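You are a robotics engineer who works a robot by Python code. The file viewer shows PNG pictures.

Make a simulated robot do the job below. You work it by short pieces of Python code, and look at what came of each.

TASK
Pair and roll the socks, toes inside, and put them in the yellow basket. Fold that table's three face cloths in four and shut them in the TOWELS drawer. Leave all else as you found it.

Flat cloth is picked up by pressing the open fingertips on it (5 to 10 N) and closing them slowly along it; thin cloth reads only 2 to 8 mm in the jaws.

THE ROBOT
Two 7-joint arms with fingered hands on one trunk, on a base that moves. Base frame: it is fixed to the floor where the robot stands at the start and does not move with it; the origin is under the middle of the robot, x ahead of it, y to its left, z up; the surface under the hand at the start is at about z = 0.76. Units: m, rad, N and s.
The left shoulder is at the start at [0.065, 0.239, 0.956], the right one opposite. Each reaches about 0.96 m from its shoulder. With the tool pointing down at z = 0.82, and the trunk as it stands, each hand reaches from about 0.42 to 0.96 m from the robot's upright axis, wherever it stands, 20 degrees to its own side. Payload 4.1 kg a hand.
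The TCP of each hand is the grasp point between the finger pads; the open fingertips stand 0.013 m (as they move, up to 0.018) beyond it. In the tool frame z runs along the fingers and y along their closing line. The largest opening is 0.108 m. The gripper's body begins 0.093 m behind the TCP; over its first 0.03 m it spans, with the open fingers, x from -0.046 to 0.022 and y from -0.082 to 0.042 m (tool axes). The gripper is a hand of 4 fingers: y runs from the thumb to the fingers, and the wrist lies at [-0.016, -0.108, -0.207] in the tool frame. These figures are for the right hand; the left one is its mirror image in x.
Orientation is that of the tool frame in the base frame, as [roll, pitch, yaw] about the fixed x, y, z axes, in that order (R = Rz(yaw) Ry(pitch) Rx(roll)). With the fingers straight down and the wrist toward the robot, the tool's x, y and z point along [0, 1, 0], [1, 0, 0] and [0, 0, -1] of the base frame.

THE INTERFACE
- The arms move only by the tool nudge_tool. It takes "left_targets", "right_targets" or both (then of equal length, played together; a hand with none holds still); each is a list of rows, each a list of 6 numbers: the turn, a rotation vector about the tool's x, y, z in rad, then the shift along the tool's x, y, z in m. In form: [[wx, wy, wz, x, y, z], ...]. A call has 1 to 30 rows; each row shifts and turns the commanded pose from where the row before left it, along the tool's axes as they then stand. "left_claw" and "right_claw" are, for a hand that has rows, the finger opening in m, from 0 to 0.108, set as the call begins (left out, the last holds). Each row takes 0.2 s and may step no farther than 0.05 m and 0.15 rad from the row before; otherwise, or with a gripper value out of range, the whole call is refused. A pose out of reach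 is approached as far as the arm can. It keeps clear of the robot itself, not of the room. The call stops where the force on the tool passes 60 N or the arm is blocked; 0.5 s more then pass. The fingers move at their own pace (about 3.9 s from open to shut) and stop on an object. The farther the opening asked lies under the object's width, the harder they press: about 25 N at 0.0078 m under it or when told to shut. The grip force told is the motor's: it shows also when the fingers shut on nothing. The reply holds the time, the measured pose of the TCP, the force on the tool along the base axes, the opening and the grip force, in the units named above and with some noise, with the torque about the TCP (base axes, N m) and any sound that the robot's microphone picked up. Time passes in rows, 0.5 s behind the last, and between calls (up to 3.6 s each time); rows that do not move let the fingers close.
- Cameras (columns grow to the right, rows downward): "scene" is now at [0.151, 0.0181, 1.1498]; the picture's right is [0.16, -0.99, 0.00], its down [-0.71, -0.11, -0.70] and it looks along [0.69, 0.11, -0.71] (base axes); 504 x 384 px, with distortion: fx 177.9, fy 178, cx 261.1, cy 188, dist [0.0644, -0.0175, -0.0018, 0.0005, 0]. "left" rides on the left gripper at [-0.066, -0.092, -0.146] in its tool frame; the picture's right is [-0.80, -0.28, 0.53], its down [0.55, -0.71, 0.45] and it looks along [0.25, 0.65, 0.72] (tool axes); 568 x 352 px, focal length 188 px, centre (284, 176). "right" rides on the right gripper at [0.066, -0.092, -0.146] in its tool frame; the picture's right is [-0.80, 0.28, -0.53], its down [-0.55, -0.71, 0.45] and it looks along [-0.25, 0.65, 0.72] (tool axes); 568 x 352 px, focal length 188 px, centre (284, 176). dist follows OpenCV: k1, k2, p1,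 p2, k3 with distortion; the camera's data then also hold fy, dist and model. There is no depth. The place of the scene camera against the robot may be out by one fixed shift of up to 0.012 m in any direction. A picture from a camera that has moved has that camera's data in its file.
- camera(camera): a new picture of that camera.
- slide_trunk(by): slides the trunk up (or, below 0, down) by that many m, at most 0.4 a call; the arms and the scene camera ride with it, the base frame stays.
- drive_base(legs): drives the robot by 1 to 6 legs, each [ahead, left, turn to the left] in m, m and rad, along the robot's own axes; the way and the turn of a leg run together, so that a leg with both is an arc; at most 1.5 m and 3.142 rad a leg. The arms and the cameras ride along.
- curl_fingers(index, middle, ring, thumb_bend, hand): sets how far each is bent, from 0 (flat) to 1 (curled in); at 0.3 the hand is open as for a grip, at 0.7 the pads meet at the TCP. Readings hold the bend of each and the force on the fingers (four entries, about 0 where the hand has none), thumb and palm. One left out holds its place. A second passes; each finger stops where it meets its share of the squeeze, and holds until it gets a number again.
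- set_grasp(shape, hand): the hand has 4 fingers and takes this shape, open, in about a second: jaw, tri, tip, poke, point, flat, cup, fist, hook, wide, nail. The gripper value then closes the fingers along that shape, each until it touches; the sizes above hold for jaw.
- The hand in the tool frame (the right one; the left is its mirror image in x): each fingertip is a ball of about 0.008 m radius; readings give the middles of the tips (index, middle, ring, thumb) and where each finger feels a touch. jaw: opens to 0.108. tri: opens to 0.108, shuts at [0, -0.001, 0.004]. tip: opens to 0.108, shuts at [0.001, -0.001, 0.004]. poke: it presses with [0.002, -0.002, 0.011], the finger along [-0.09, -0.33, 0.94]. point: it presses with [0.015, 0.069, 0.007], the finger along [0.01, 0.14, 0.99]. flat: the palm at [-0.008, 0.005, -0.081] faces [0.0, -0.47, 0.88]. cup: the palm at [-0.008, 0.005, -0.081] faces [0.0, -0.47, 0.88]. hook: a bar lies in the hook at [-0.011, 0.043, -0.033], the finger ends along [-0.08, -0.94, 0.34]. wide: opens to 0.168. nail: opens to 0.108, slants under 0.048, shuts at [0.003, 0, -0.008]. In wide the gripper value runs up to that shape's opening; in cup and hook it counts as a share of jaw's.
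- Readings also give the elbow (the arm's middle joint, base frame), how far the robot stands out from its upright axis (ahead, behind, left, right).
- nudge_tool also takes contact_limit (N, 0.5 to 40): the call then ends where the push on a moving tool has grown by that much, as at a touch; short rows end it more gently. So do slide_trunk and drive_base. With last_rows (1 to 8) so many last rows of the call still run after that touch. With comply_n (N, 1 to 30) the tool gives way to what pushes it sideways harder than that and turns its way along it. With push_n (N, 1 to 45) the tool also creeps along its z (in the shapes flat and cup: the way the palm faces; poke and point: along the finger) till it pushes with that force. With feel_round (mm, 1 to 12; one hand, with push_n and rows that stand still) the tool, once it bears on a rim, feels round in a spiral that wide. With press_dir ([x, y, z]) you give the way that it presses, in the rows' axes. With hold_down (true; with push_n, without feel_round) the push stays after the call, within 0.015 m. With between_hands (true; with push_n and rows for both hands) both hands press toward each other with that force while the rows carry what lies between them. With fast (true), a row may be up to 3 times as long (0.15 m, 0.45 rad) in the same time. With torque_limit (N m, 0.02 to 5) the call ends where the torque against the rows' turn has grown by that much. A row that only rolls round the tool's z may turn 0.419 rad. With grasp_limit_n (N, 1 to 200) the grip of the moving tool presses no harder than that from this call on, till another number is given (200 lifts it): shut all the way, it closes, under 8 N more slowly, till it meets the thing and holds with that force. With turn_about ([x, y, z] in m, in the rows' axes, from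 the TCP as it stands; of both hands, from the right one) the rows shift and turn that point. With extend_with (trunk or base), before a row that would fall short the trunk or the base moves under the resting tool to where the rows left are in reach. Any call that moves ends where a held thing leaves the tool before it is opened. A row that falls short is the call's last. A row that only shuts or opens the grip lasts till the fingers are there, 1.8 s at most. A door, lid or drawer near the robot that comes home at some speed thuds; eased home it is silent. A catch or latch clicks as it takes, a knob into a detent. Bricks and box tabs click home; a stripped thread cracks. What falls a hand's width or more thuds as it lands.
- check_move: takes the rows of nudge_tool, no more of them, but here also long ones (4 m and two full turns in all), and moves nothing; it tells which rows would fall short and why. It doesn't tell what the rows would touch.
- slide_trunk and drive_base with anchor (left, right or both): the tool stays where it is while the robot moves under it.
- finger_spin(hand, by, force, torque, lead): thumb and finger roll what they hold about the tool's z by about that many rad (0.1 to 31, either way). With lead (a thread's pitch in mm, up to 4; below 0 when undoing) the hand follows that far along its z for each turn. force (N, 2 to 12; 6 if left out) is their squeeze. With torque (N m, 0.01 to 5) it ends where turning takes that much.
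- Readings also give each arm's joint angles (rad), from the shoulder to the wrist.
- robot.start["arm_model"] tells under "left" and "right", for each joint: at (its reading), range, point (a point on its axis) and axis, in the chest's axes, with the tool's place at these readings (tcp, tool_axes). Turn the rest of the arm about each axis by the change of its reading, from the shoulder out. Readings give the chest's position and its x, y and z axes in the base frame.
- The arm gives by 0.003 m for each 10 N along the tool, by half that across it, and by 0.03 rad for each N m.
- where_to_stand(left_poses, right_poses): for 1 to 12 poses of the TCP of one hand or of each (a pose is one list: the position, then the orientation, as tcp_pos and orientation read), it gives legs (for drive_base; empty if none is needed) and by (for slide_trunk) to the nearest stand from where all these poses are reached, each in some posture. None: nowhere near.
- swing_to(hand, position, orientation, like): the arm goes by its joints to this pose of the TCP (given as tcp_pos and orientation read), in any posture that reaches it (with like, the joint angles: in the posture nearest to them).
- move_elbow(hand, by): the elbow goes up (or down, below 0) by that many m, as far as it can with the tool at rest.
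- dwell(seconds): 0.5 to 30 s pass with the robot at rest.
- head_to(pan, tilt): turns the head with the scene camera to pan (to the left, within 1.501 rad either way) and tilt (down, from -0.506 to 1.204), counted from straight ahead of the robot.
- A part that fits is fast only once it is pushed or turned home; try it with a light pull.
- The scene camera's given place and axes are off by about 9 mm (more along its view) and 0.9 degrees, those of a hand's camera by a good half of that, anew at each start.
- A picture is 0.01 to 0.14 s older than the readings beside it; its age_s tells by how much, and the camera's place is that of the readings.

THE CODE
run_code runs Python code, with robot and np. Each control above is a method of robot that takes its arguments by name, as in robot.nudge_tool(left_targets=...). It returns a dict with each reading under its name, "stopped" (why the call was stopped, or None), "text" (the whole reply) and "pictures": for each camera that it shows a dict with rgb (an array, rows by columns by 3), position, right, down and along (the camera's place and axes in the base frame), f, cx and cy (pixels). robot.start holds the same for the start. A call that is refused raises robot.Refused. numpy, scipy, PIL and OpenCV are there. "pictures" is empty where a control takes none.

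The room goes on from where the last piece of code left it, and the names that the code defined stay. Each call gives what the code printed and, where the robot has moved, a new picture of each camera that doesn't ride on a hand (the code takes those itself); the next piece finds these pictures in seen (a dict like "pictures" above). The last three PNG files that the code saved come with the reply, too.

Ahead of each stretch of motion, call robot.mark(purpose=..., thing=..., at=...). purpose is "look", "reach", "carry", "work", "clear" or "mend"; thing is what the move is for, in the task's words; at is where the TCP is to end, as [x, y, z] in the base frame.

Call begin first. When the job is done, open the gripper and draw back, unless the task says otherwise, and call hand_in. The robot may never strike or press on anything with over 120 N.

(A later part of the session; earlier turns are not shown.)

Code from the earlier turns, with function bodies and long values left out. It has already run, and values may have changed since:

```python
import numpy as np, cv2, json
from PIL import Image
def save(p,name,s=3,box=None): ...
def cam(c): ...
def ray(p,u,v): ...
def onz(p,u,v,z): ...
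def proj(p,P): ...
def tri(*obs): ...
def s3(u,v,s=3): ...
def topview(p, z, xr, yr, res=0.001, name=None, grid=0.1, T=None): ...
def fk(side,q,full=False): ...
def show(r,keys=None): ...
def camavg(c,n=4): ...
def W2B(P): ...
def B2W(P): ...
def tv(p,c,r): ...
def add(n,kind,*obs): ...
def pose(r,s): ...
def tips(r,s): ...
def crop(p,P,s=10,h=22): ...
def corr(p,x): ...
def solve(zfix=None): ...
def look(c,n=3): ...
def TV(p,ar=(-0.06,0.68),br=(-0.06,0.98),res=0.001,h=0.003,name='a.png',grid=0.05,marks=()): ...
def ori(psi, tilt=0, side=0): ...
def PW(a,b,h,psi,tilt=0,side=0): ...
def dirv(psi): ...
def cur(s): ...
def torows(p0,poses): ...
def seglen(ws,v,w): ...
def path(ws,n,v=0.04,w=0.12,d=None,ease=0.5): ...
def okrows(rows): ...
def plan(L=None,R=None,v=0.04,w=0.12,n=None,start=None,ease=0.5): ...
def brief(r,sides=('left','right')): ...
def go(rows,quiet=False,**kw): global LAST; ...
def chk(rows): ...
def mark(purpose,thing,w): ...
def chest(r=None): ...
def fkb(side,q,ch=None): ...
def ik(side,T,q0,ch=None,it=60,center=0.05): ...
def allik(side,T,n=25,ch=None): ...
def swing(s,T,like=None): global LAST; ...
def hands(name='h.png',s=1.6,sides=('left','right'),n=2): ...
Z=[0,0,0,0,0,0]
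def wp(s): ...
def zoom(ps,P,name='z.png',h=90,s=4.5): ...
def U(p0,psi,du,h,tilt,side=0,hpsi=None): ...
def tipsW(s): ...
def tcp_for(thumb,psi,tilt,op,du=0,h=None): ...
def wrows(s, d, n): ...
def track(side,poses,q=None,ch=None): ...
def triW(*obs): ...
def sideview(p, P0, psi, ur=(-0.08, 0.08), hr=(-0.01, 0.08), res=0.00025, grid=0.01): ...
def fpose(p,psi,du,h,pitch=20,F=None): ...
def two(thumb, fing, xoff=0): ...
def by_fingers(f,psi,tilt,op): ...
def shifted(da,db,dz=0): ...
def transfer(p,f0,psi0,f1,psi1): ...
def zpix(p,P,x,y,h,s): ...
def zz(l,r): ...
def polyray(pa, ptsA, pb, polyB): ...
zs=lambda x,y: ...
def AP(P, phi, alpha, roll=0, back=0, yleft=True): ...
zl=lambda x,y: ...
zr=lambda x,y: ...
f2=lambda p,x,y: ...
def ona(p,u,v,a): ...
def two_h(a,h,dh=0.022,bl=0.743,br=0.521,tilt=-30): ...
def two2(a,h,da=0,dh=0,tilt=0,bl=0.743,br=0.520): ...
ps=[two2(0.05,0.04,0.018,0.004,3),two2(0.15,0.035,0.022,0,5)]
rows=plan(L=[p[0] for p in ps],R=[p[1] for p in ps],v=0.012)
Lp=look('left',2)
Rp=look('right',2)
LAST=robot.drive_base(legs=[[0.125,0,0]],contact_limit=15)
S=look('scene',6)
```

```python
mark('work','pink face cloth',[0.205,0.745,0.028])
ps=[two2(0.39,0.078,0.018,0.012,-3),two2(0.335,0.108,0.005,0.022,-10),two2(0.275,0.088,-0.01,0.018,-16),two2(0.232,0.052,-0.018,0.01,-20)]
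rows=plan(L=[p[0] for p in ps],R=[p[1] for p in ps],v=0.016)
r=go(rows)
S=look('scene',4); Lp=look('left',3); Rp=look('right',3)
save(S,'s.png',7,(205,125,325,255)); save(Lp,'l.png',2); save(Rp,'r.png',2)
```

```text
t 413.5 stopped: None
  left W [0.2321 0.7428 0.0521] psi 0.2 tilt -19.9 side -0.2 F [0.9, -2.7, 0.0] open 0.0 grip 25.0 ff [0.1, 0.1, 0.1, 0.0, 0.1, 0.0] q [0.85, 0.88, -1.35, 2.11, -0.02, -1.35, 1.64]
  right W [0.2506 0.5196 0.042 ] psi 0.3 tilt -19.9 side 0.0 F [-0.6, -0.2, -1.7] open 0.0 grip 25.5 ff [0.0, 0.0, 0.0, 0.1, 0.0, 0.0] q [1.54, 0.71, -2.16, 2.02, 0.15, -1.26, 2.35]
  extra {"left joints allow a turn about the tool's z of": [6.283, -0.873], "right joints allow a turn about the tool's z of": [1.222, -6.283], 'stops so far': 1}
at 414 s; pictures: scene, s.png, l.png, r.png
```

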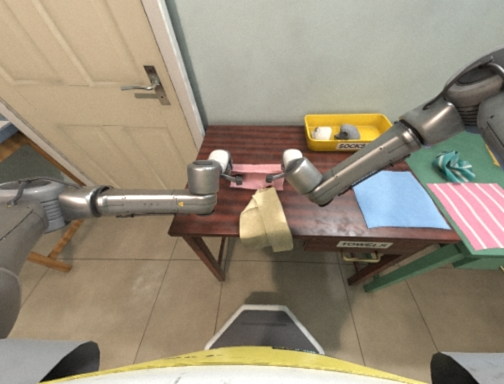

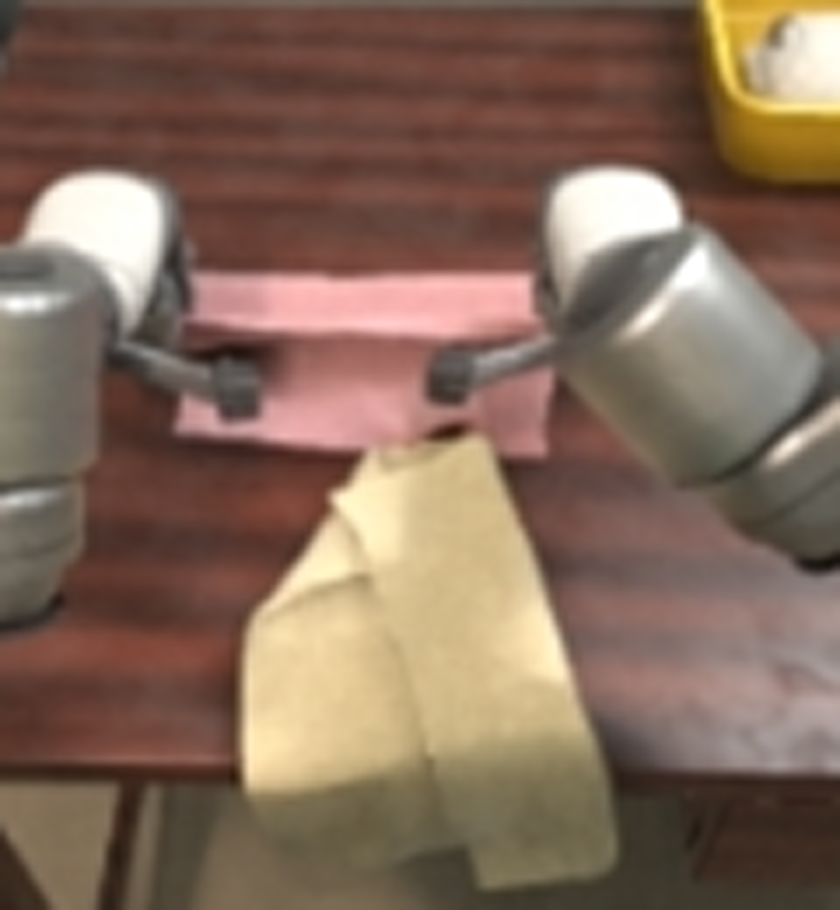

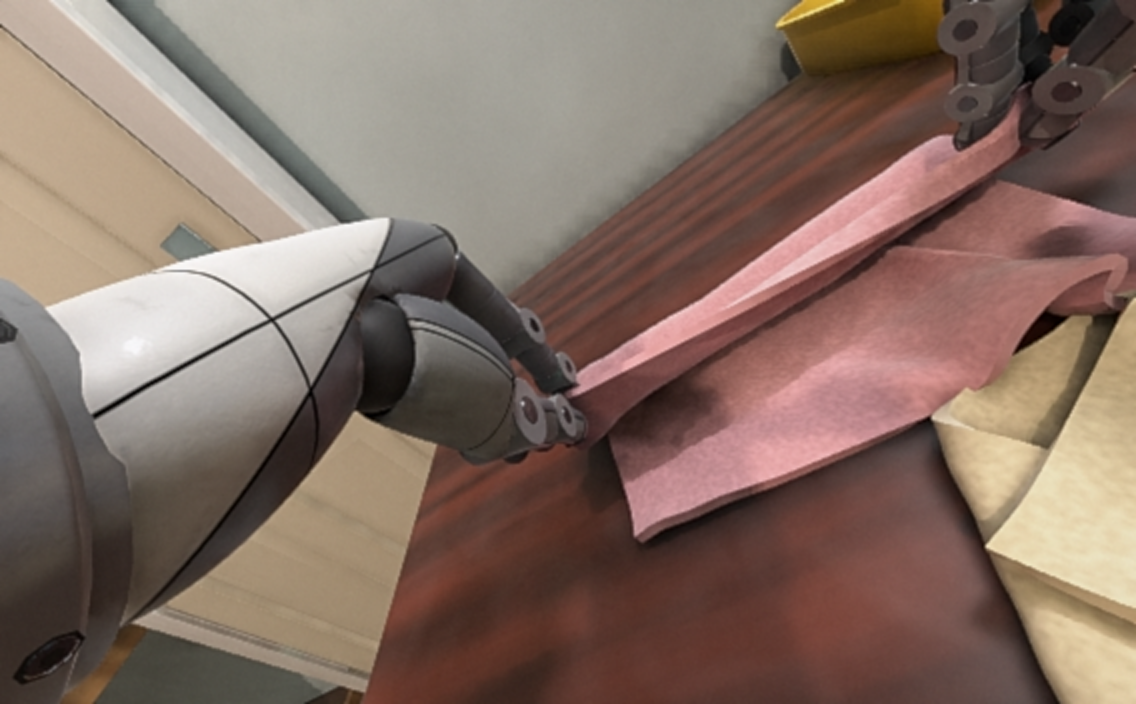

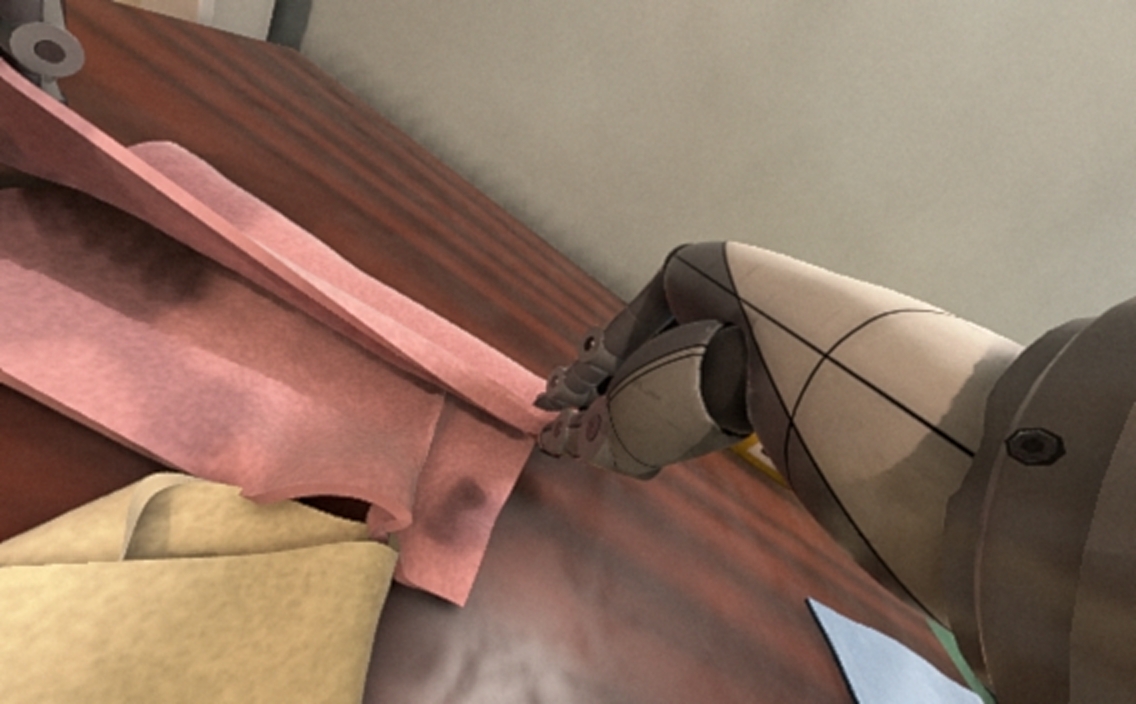

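```python
Lp=look('left',6); Rp=look('right',6)
save(Rp,'r.png',10,(100,215,240,310)); save(Lp,'l.png',10,(450,105,568,225))
def onh(p,u,v,h): return B2W(onz(p,u,v,W2B([0,0,h])[2])).round(4)
print('BL',onh(Lp,641/2-.25,538/2-.25,0.006),'BR',onh(Rp,463/2-.25,604/2-.25,0.005))
print('link',triW(f2(Lp,970,388),f2(Rp,243,492)))
print('arch',triW(f2(Lp,1122,258),f2(Rp,410,520)))
print('ycorner',triW(f2(Lp,987,547),f2(Rp,0,566)))
```

```text
BL [0.1929 0.7376 0.006 ] BR [0.1832 0.5297 0.005 ]
link (array([0.1866, 0.6101, 0.0077]), [0.0007, 0.0007])
arch (array([0.1912, 0.563 , 0.0246]), [0.0006, 0.0006])
ycorner (array([ 0.1544,  0.64  , -0.0074]), [0.0023, 0.0023])
at 414 s; pictures: r.png, l.png
```

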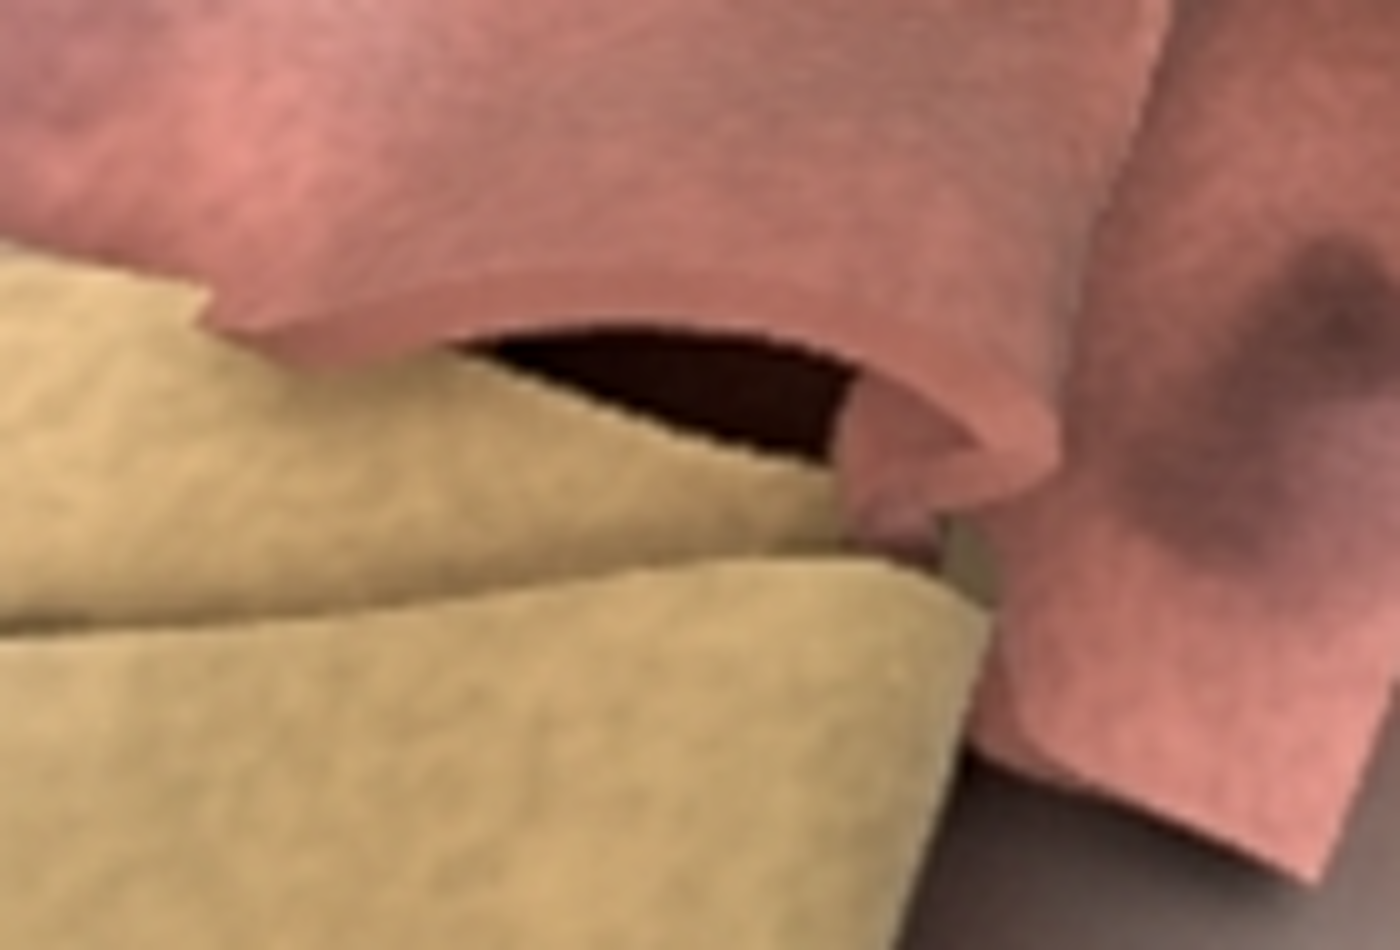

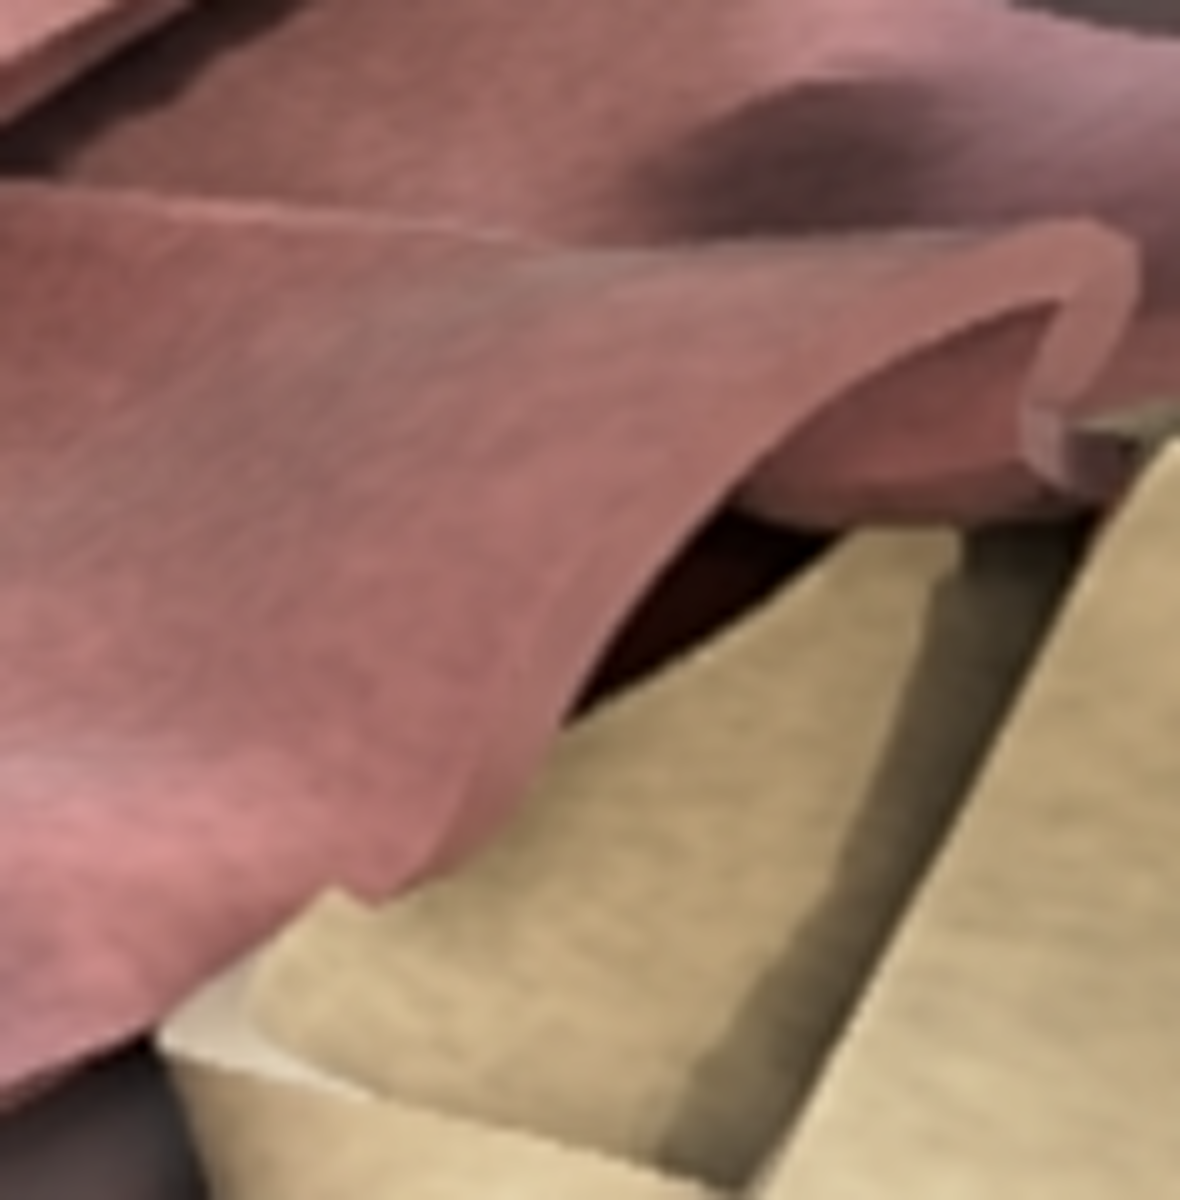

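```python
rows=plan(L=[PW(0.214,0.731,0.026,0,-30)],R=[PW(0.227,0.536,0.023,0,-6)],v=0.008)
r=go(rows); print(tipsW('left').round(4),tipsW('right').round(4))
Lp=look('left',3); Rp=look('right',3)
save(Lp,'l.png',2); save(Rp,'r.png',2)
```

```text
t 415.1 stopped: None
  left W [0.2131 0.7316 0.0251] psi -0.2 tilt -29.9 side -0.1 F [0.9, -1.6, 0.7] open 0.0 grip 25.2 ff [0.0, 0.0, 0.1, 0.0, 0.0, 0.0] q [0.74, 0.83, -1.42, 2.05, -0.36, -1.36, 1.74]
  right W [0.2274 0.5364 0.0231] psi -0.3 tilt -6.1 side 0.0 F [-0.5, -1.2, 0.3] open 0.0 grip 25.4 ff [0.1, 0.0, 0.0, 0.0, 0.1, 0.1] q [1.6, 0.68, -2.13, 2.02, 0.43, -1.11, 2.26]
  extra {"left joints allow a turn about the tool's z of": [4.189, -1.047], "right joints allow a turn about the tool's z of": [1.396, -6.283], 'stops so far': 1}
[[0.2229 0.7228 0.0236]
 [0.2128 0.745  0.0204]
 [0.2116 0.7592 0.0238]
 [0.2108 0.7293 0.0188]] [[0.2364 0.547  0.0181]
 [0.2327 0.5271 0.0188]
 [0.2269 0.5091 0.023 ]
 [0.2225 0.5385 0.0185]]
at 415 s; pictures: scene, l.png, r.png
```

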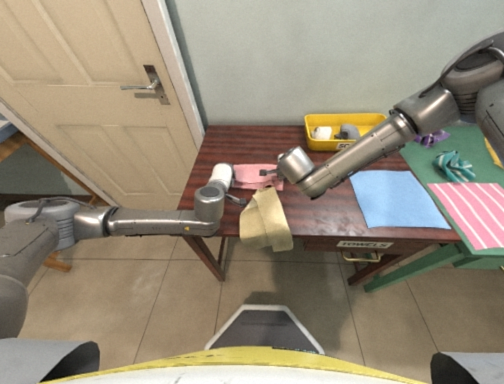

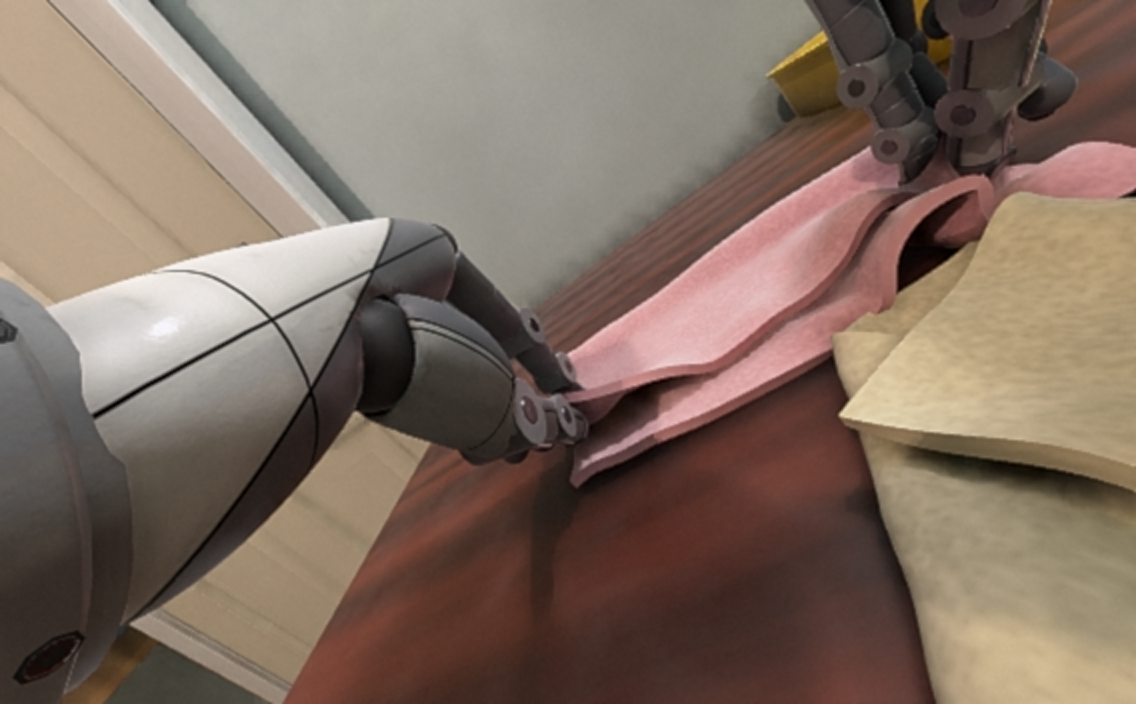

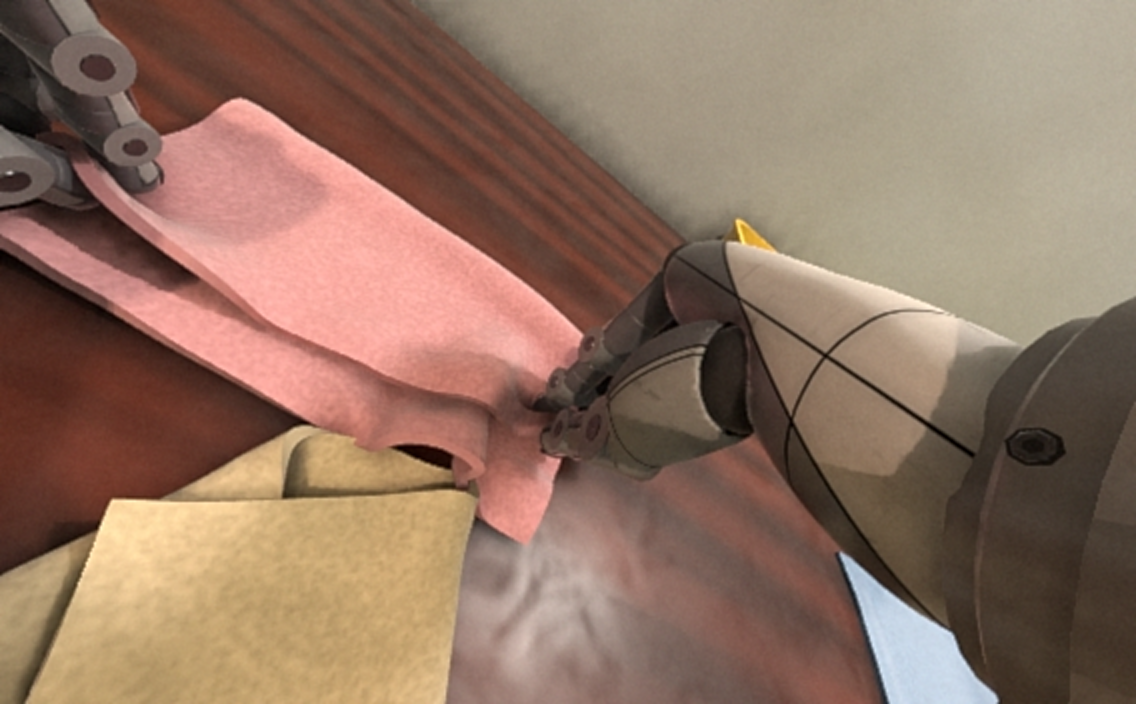

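```python
rows=plan(L=[PW(0.206,0.733,0.026,0,-30)],R=[PW(0.211,0.534,0.024,0,-10)],v=0.006)
r=go(rows,quiet=True)
Lp=look('left',2); Rp=look('right',2); save(Rp,'r0.png',2)
mark('clear','pink face cloth',[0.17,0.74,0.08])
rows=plan(L=[PW(0.200,0.733,0.033,0,-30)],R=[PW(0.201,0.534,0.027,0,-10)],n=4,ease=0)
r=go(rows,left_claw=0.022,right_claw=0.026,quiet=True)
rows=plan(L=[PW(0.18,0.735,0.042,0,-28),PW(0.14,0.74,0.09,0,-15)],R=[PW(0.188,0.532,0.04,0,-10),PW(0.16,0.51,0.10,0,-8)],v=0.02)
r=go(rows)
S=look('scene',4); Lp=look('left',3); Rp=look('right',3)
save(Lp,'l.png',2); save(Rp,'r.png',2)
```

```text
t 419.1 stopped: None
  left W [0.1399 0.7399 0.0899] psi 0.1 tilt -14.9 side -0.2 F [0.0, -0.7, 0.4] open 0.0226 grip 0.0 ff [0.0, 0.0, 0.1, 0.0, 0.0, 0.1] q [0.82, 0.92, -1.31, 2.42, 0.07, -1.62, 1.62]
  right W [0.16   0.5098 0.0997] psi -0.3 tilt -7.7 side 0.2 F [-1.1, -0.5, -2.9] open 0.027 grip 0.0 ff [0.0, 0.0, 0.1, 0.0, 0.1, 0.0] q [1.71, 0.84, -2.13, 2.35, 0.43, -1.27, 2.3]
  extra {"left joints allow a turn about the tool's z of": [1.571, -0.524], "right joints allow a turn about the tool's z of": [1.047, -6.283], 'stops so far': 1}
at 419 s; pictures: scene, r0.png, l.png, r.png
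```

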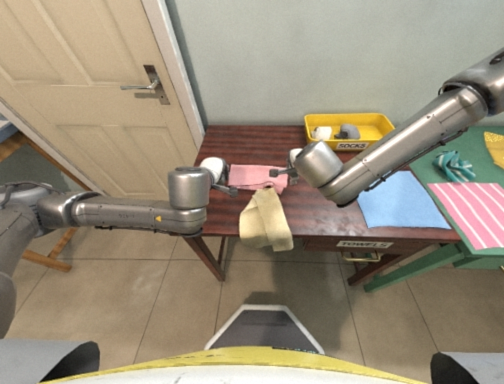

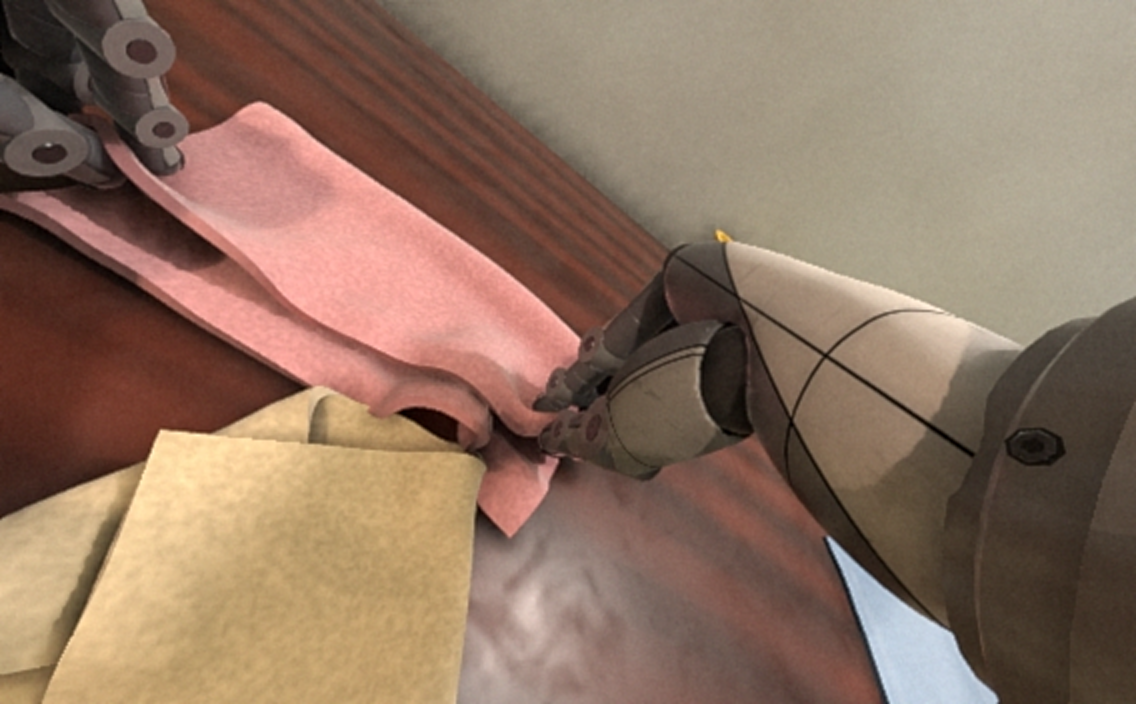

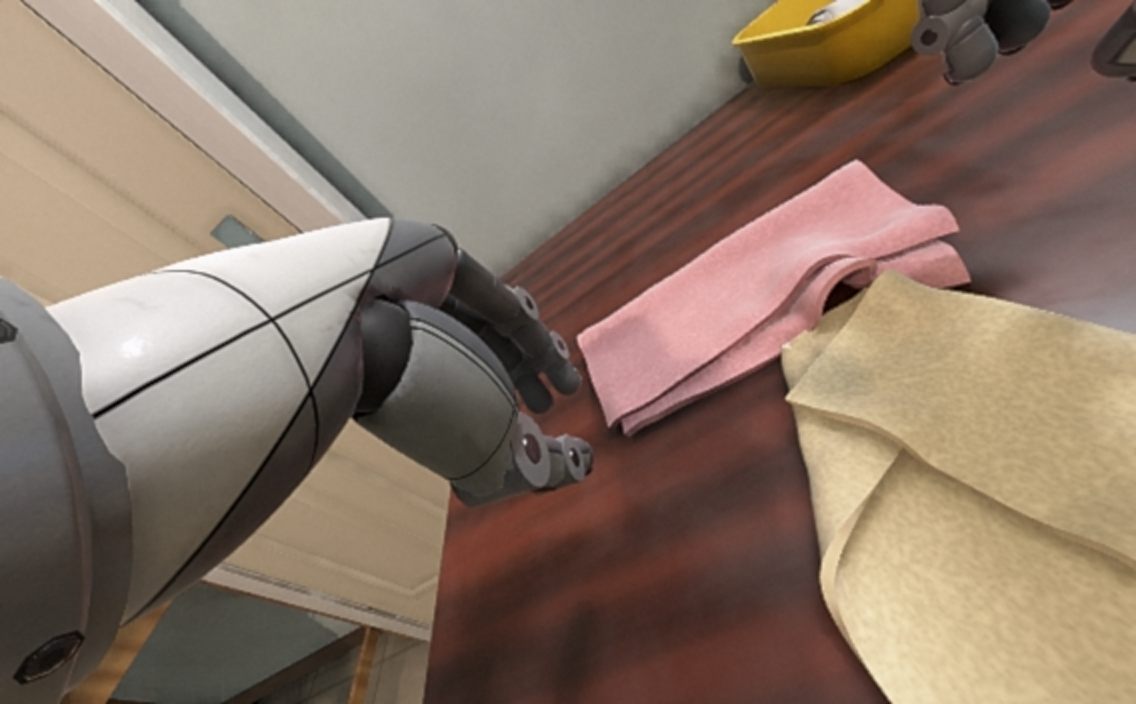

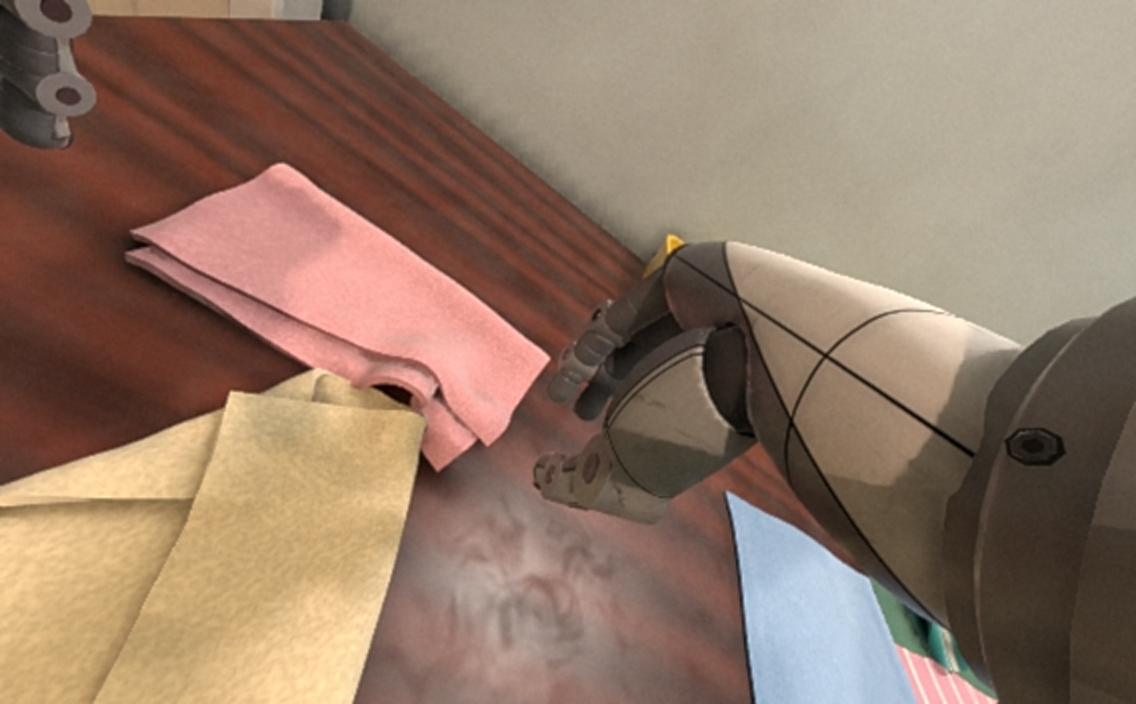

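```python
for n,a,b in [('TL',(610,425),(130,232)),('BL',(627,435),(125,255)),('TR',(958,230),(487,446)),('BR',(970,283),(437,470)),('FL',(577,337),(280,163)),('FR',(857,160),(549,358)),('Yr',(787,400),(230,392))]:
    print(n,triW(f2(Lp,*a),f2(Rp,*b)))
S=look('scene',10)
ims=[TV(p,(-0.12,0.36),(0.46,0.80),0.0006,0.01,None) for p in (S,Lp,Rp)]
Image.fromarray(np.hstack(ims)).save('a.png')
im=S['rgb'][180:260,230:305].astype(np.float32); im=cv2.resize(im,None,fx=12,fy=12,interpolation=cv2.INTER_LANCZOS4)
im=im+1.2*(im-cv2.GaussianBlur(im,(0,0),14)); Image.fromarray(np.clip(im,0,255).astype(np.uint8)).save('s.png')
```

```text
TL (array([0.1972, 0.7457, 0.0093]), [0.0008, 0.0008])
BL (array([0.1862, 0.7381, 0.0047]), [0.0003, 0.0003])
TR (array([0.1911, 0.5184, 0.0063]), [0.0009, 0.0009])
BR (array([1.627e-01, 5.398e-01, 4.000e-04]), [0.0003, 0.0003])
FL (array([0.3031, 0.747 , 0.0182]), [0.0008, 0.0008])
FR (array([0.2819, 0.5029, 0.0219]), [0.0002, 0.0002])
Yr (array([0.1419, 0.6474, 0.0177]), [0.0003, 0.0003])
at 419 s; pictures: a.png, s.png
```

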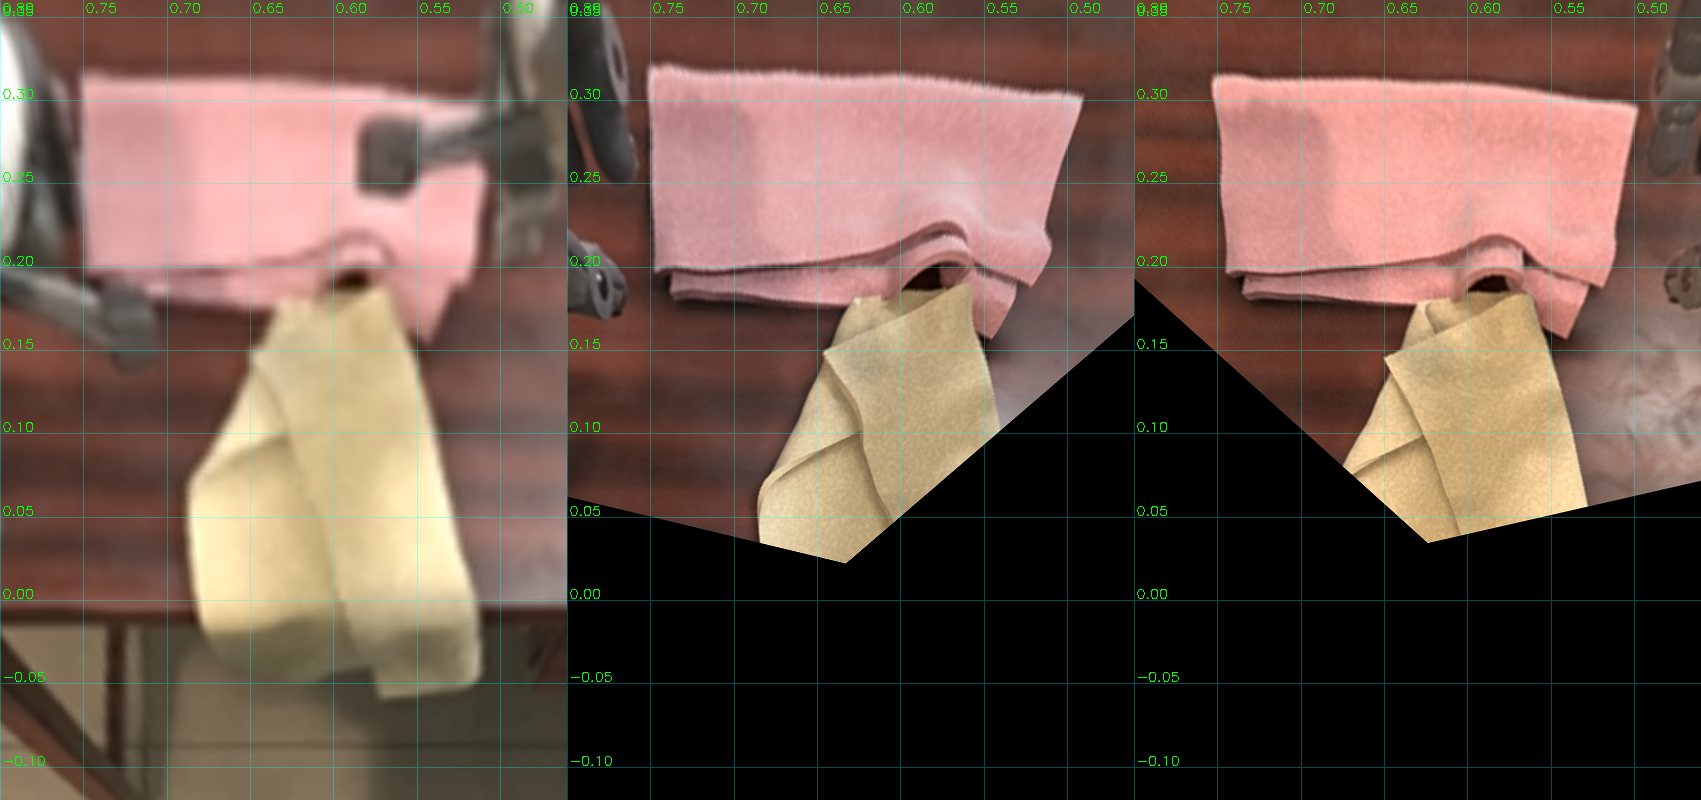

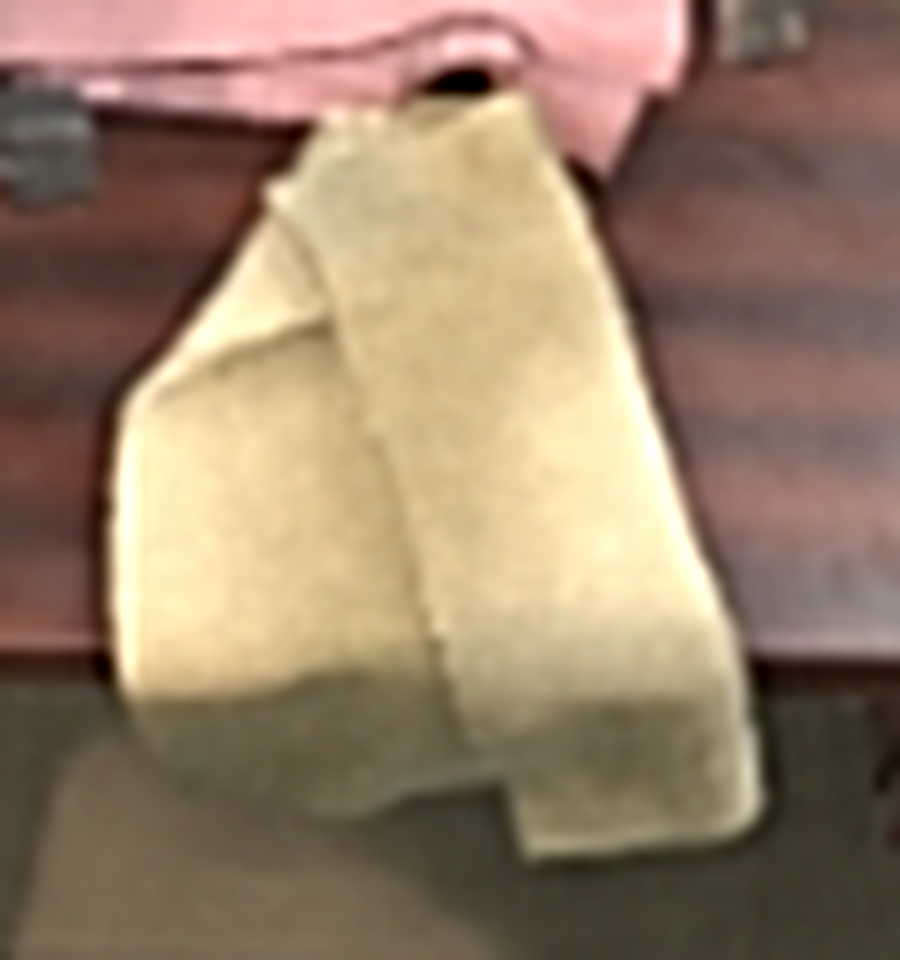

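```python
mark('reach','yellow face cloth',[-0.12,0.57,0.08])
LAST=robot.drive_base(legs=[[-0.28,0,0]]); brief(LAST); print(B2W(np.array(LAST['chest position'])))
S=look('scene',4); Lp=look('left',3); Rp=look('right',3)
save(Lp,'l.png',2); save(Rp,'r.png',2); save(S,'s.png',8,(215,130,325,220))
```

```text
t 421.7 stopped: None
  left W [-0.1401  0.7372  0.0893] psi -0.0 tilt -14.9 side -0.1 F [0.3, -1.6, 0.0] open 0.0226 grip 0.0 ff [0.1, 0.0, 0.1, 0.0, 0.1, 0.1] q [0.82, 0.92, -1.32, 2.42, 0.07, -1.62, 1.62]
  right W [-0.1208  0.5073  0.0996] psi -0.6 tilt -7.7 side 0.1 F [-0.3, -1.1, -0.6] open 0.027 grip 0.0 ff [0.1, 0.0, 0.0, 0.1, 0.1, 0.0] q [1.71, 0.84, -2.13, 2.35, 0.43, -1.27, 2.3]
  extra {'stops so far': 1}
[-0.67413808  0.59836508  0.3772    ]
at 422 s; pictures: scene, l.png, r.png, s.png
```

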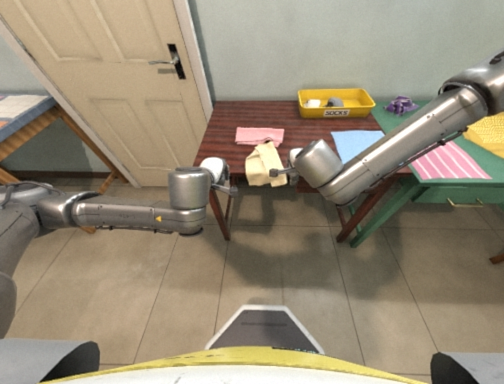

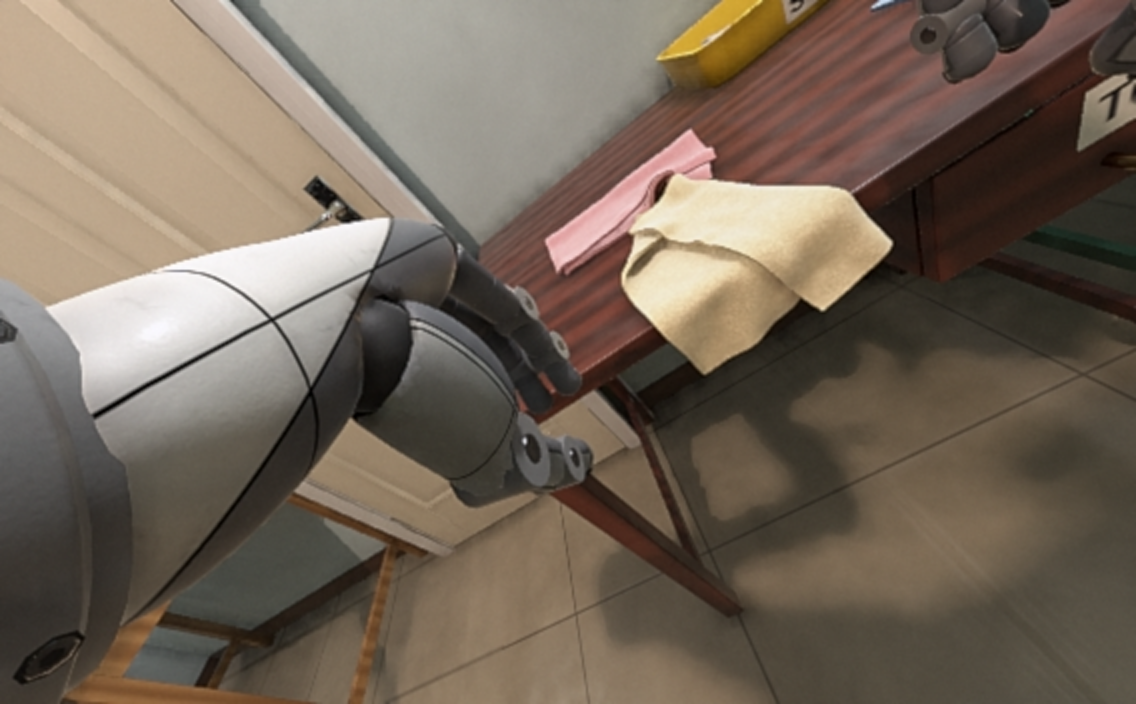

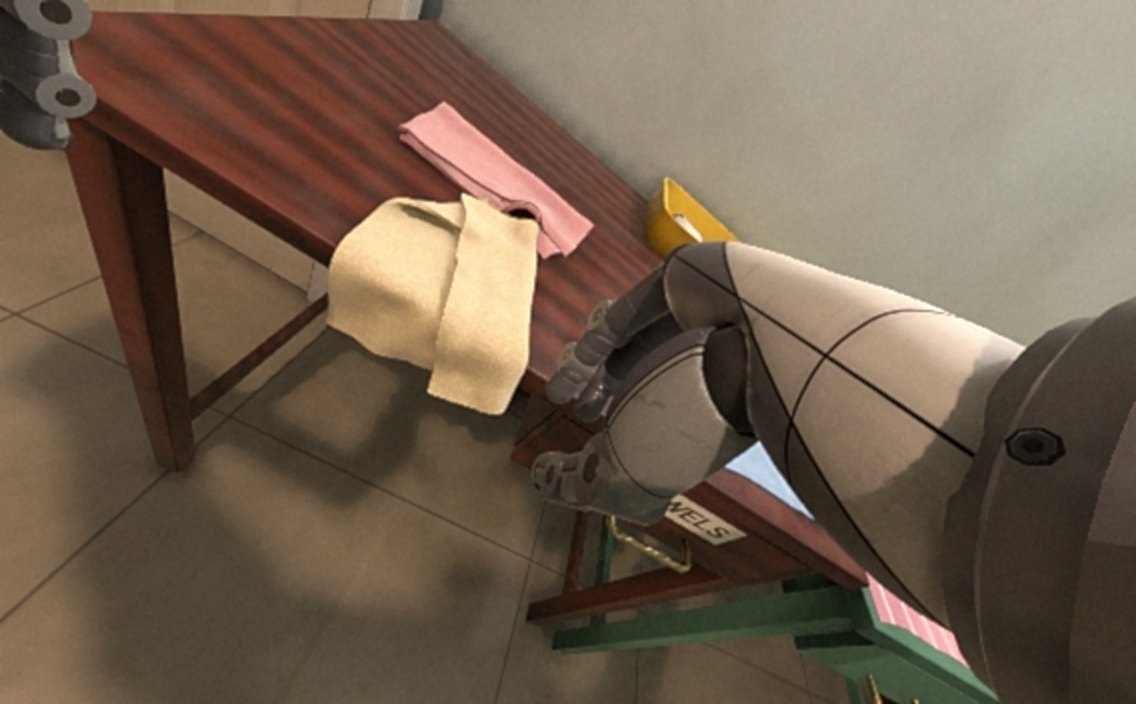

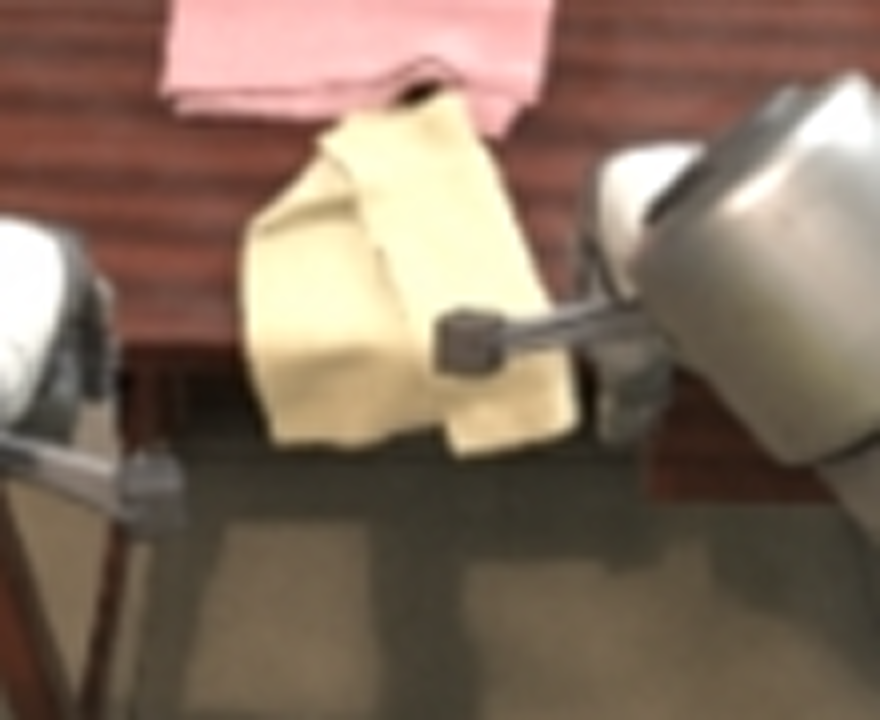

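```python
for n,a,b in [('OL',(704,374),(328,323)),('OR',(823,311),(427,392)),('foldR',(893,243),(500,414))]:
    print(n,triW(f2(Lp,*a),f2(Rp,*b)))
C=[-0.02,0.61,-0.03]
zoom([Lp,Rp],C,'z.png',70,5.7)
```

```text
OL (array([-0.0103,  0.6686, -0.0746]), [0.001, 0.001])
OR (array([-0.0348,  0.5673, -0.0557]), [0.0005, 0.0005])
foldR (array([-0.0285,  0.5051, -0.0388]), [0.0008, 0.0008])
at 422 s; pictures: z.png
```

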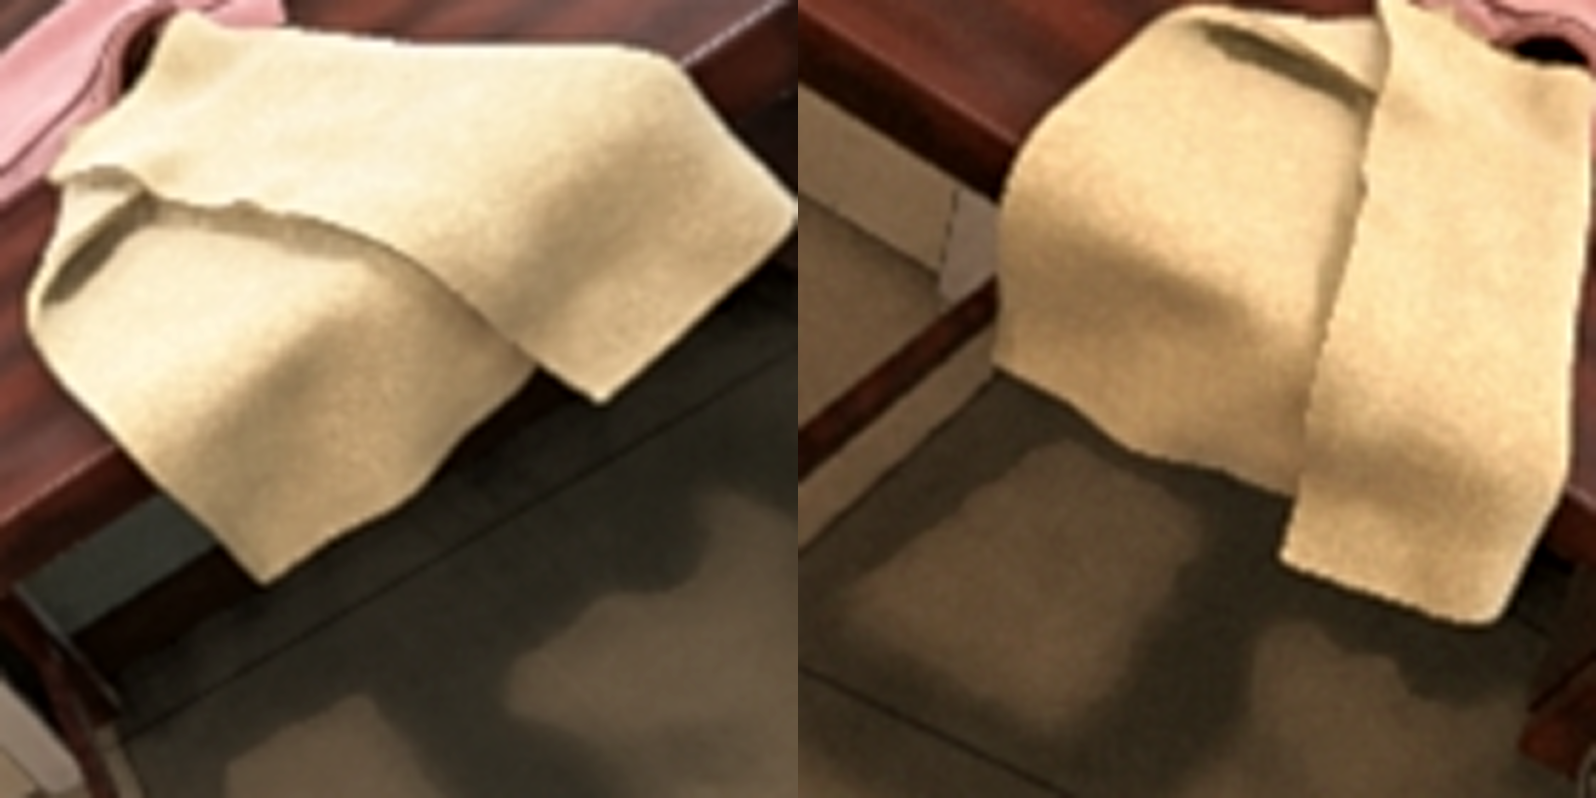

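```python
mark('reach','pink face cloth',[0.235,0.615,0.022])
LAST=robot.drive_base(legs=[[0.20,0,0]]); brief(LAST); print(B2W(np.array(LAST['chest position'])))
rows=plan(L=[PW(0.17,0.67,0.08,0,-20),PW(0.235,0.62,0.055,0,-20),PW(0.235,0.62,0.03,0,-20)],R=[PW(0.08,0.47,0.11,30,-5),PW(0.08,0.46,0.11,50,-3),PW(0.08,0.46,0.11,60,0)],v=0.03); chk(rows)
r=go(rows,left_claw=0.0,right_claw=0.045,quiet=True)
r=go(dict(left_targets=[Z]*6),push_n=4,press_dir=[float(x) for x in cur('left')[1].T@np.array([0,0,-1.])])
print(tipsW('left').round(4))
```

```text
t 423.9 stopped: None
  left W [0.0586 0.737  0.089 ] psi -0.0 tilt -14.8 side -0.1 F [1.4, -2.3, -0.1] open 0.0226 grip 0.0 ff [0.0, 0.0, 0.0, 0.1, 0.0, 0.1] q [0.82, 0.92, -1.32, 2.42, 0.07, -1.62, 1.62]
  right W [0.0777 0.5072 0.099 ] psi -0.5 tilt -7.7 side 0.1 F [0.7, -0.3, -0.4] open 0.027 grip 0.1 ff [0.0, 0.0, 0.0, 0.1, 0.0, 0.0] q [1.71, 0.84, -2.13, 2.35, 0.43, -1.27, 2.3]
  extra {'stops so far': 1}
[-0.47544552  0.59820261  0.3772    ]
9 rows: every row is in reach
left fingertips at the last pose, as now bent (base frame): [[0.955, 0.684, 0.812], [0.957, 0.701, 0.812], [0.959, 0.719, 0.816], [0.92, 0.699, 0.8]]
right fingertips at the last pose, as now bent (base frame): [[0.763, 0.584, 0.885], [0.778, 0.572, 0.885], [0.792, 0.561, 0.889], [0.744, 0.545, 0.886]]
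t 428.5 stopped: None
  left W [0.2345 0.6208 0.0209] psi 0.1 tilt -20.2 side 0.3 F [0.5, -1.4, 0.4] open 0.0 grip 25.2 ff [0.0, 0.1, 0.1, 0.0, 0.0, 0.0] q [0.96, 0.52, -1.35, 1.67, 0.02, -1.29, 1.6]
  extra {'left_mean force': [0.54, -1.7, 0.18], 'right_mean force': [-0.93, -0.88, 0.08], "left joints allow a turn about the tool's z of": [4.538, -0.698], 'stops so far': 1}
[[0.2433 0.6105 0.0186]
 [0.2316 0.6314 0.0188]
 [0.2342 0.6488 0.0204]
 [0.2359 0.6189 0.0212]]
at 429 s; pictures: scene
```

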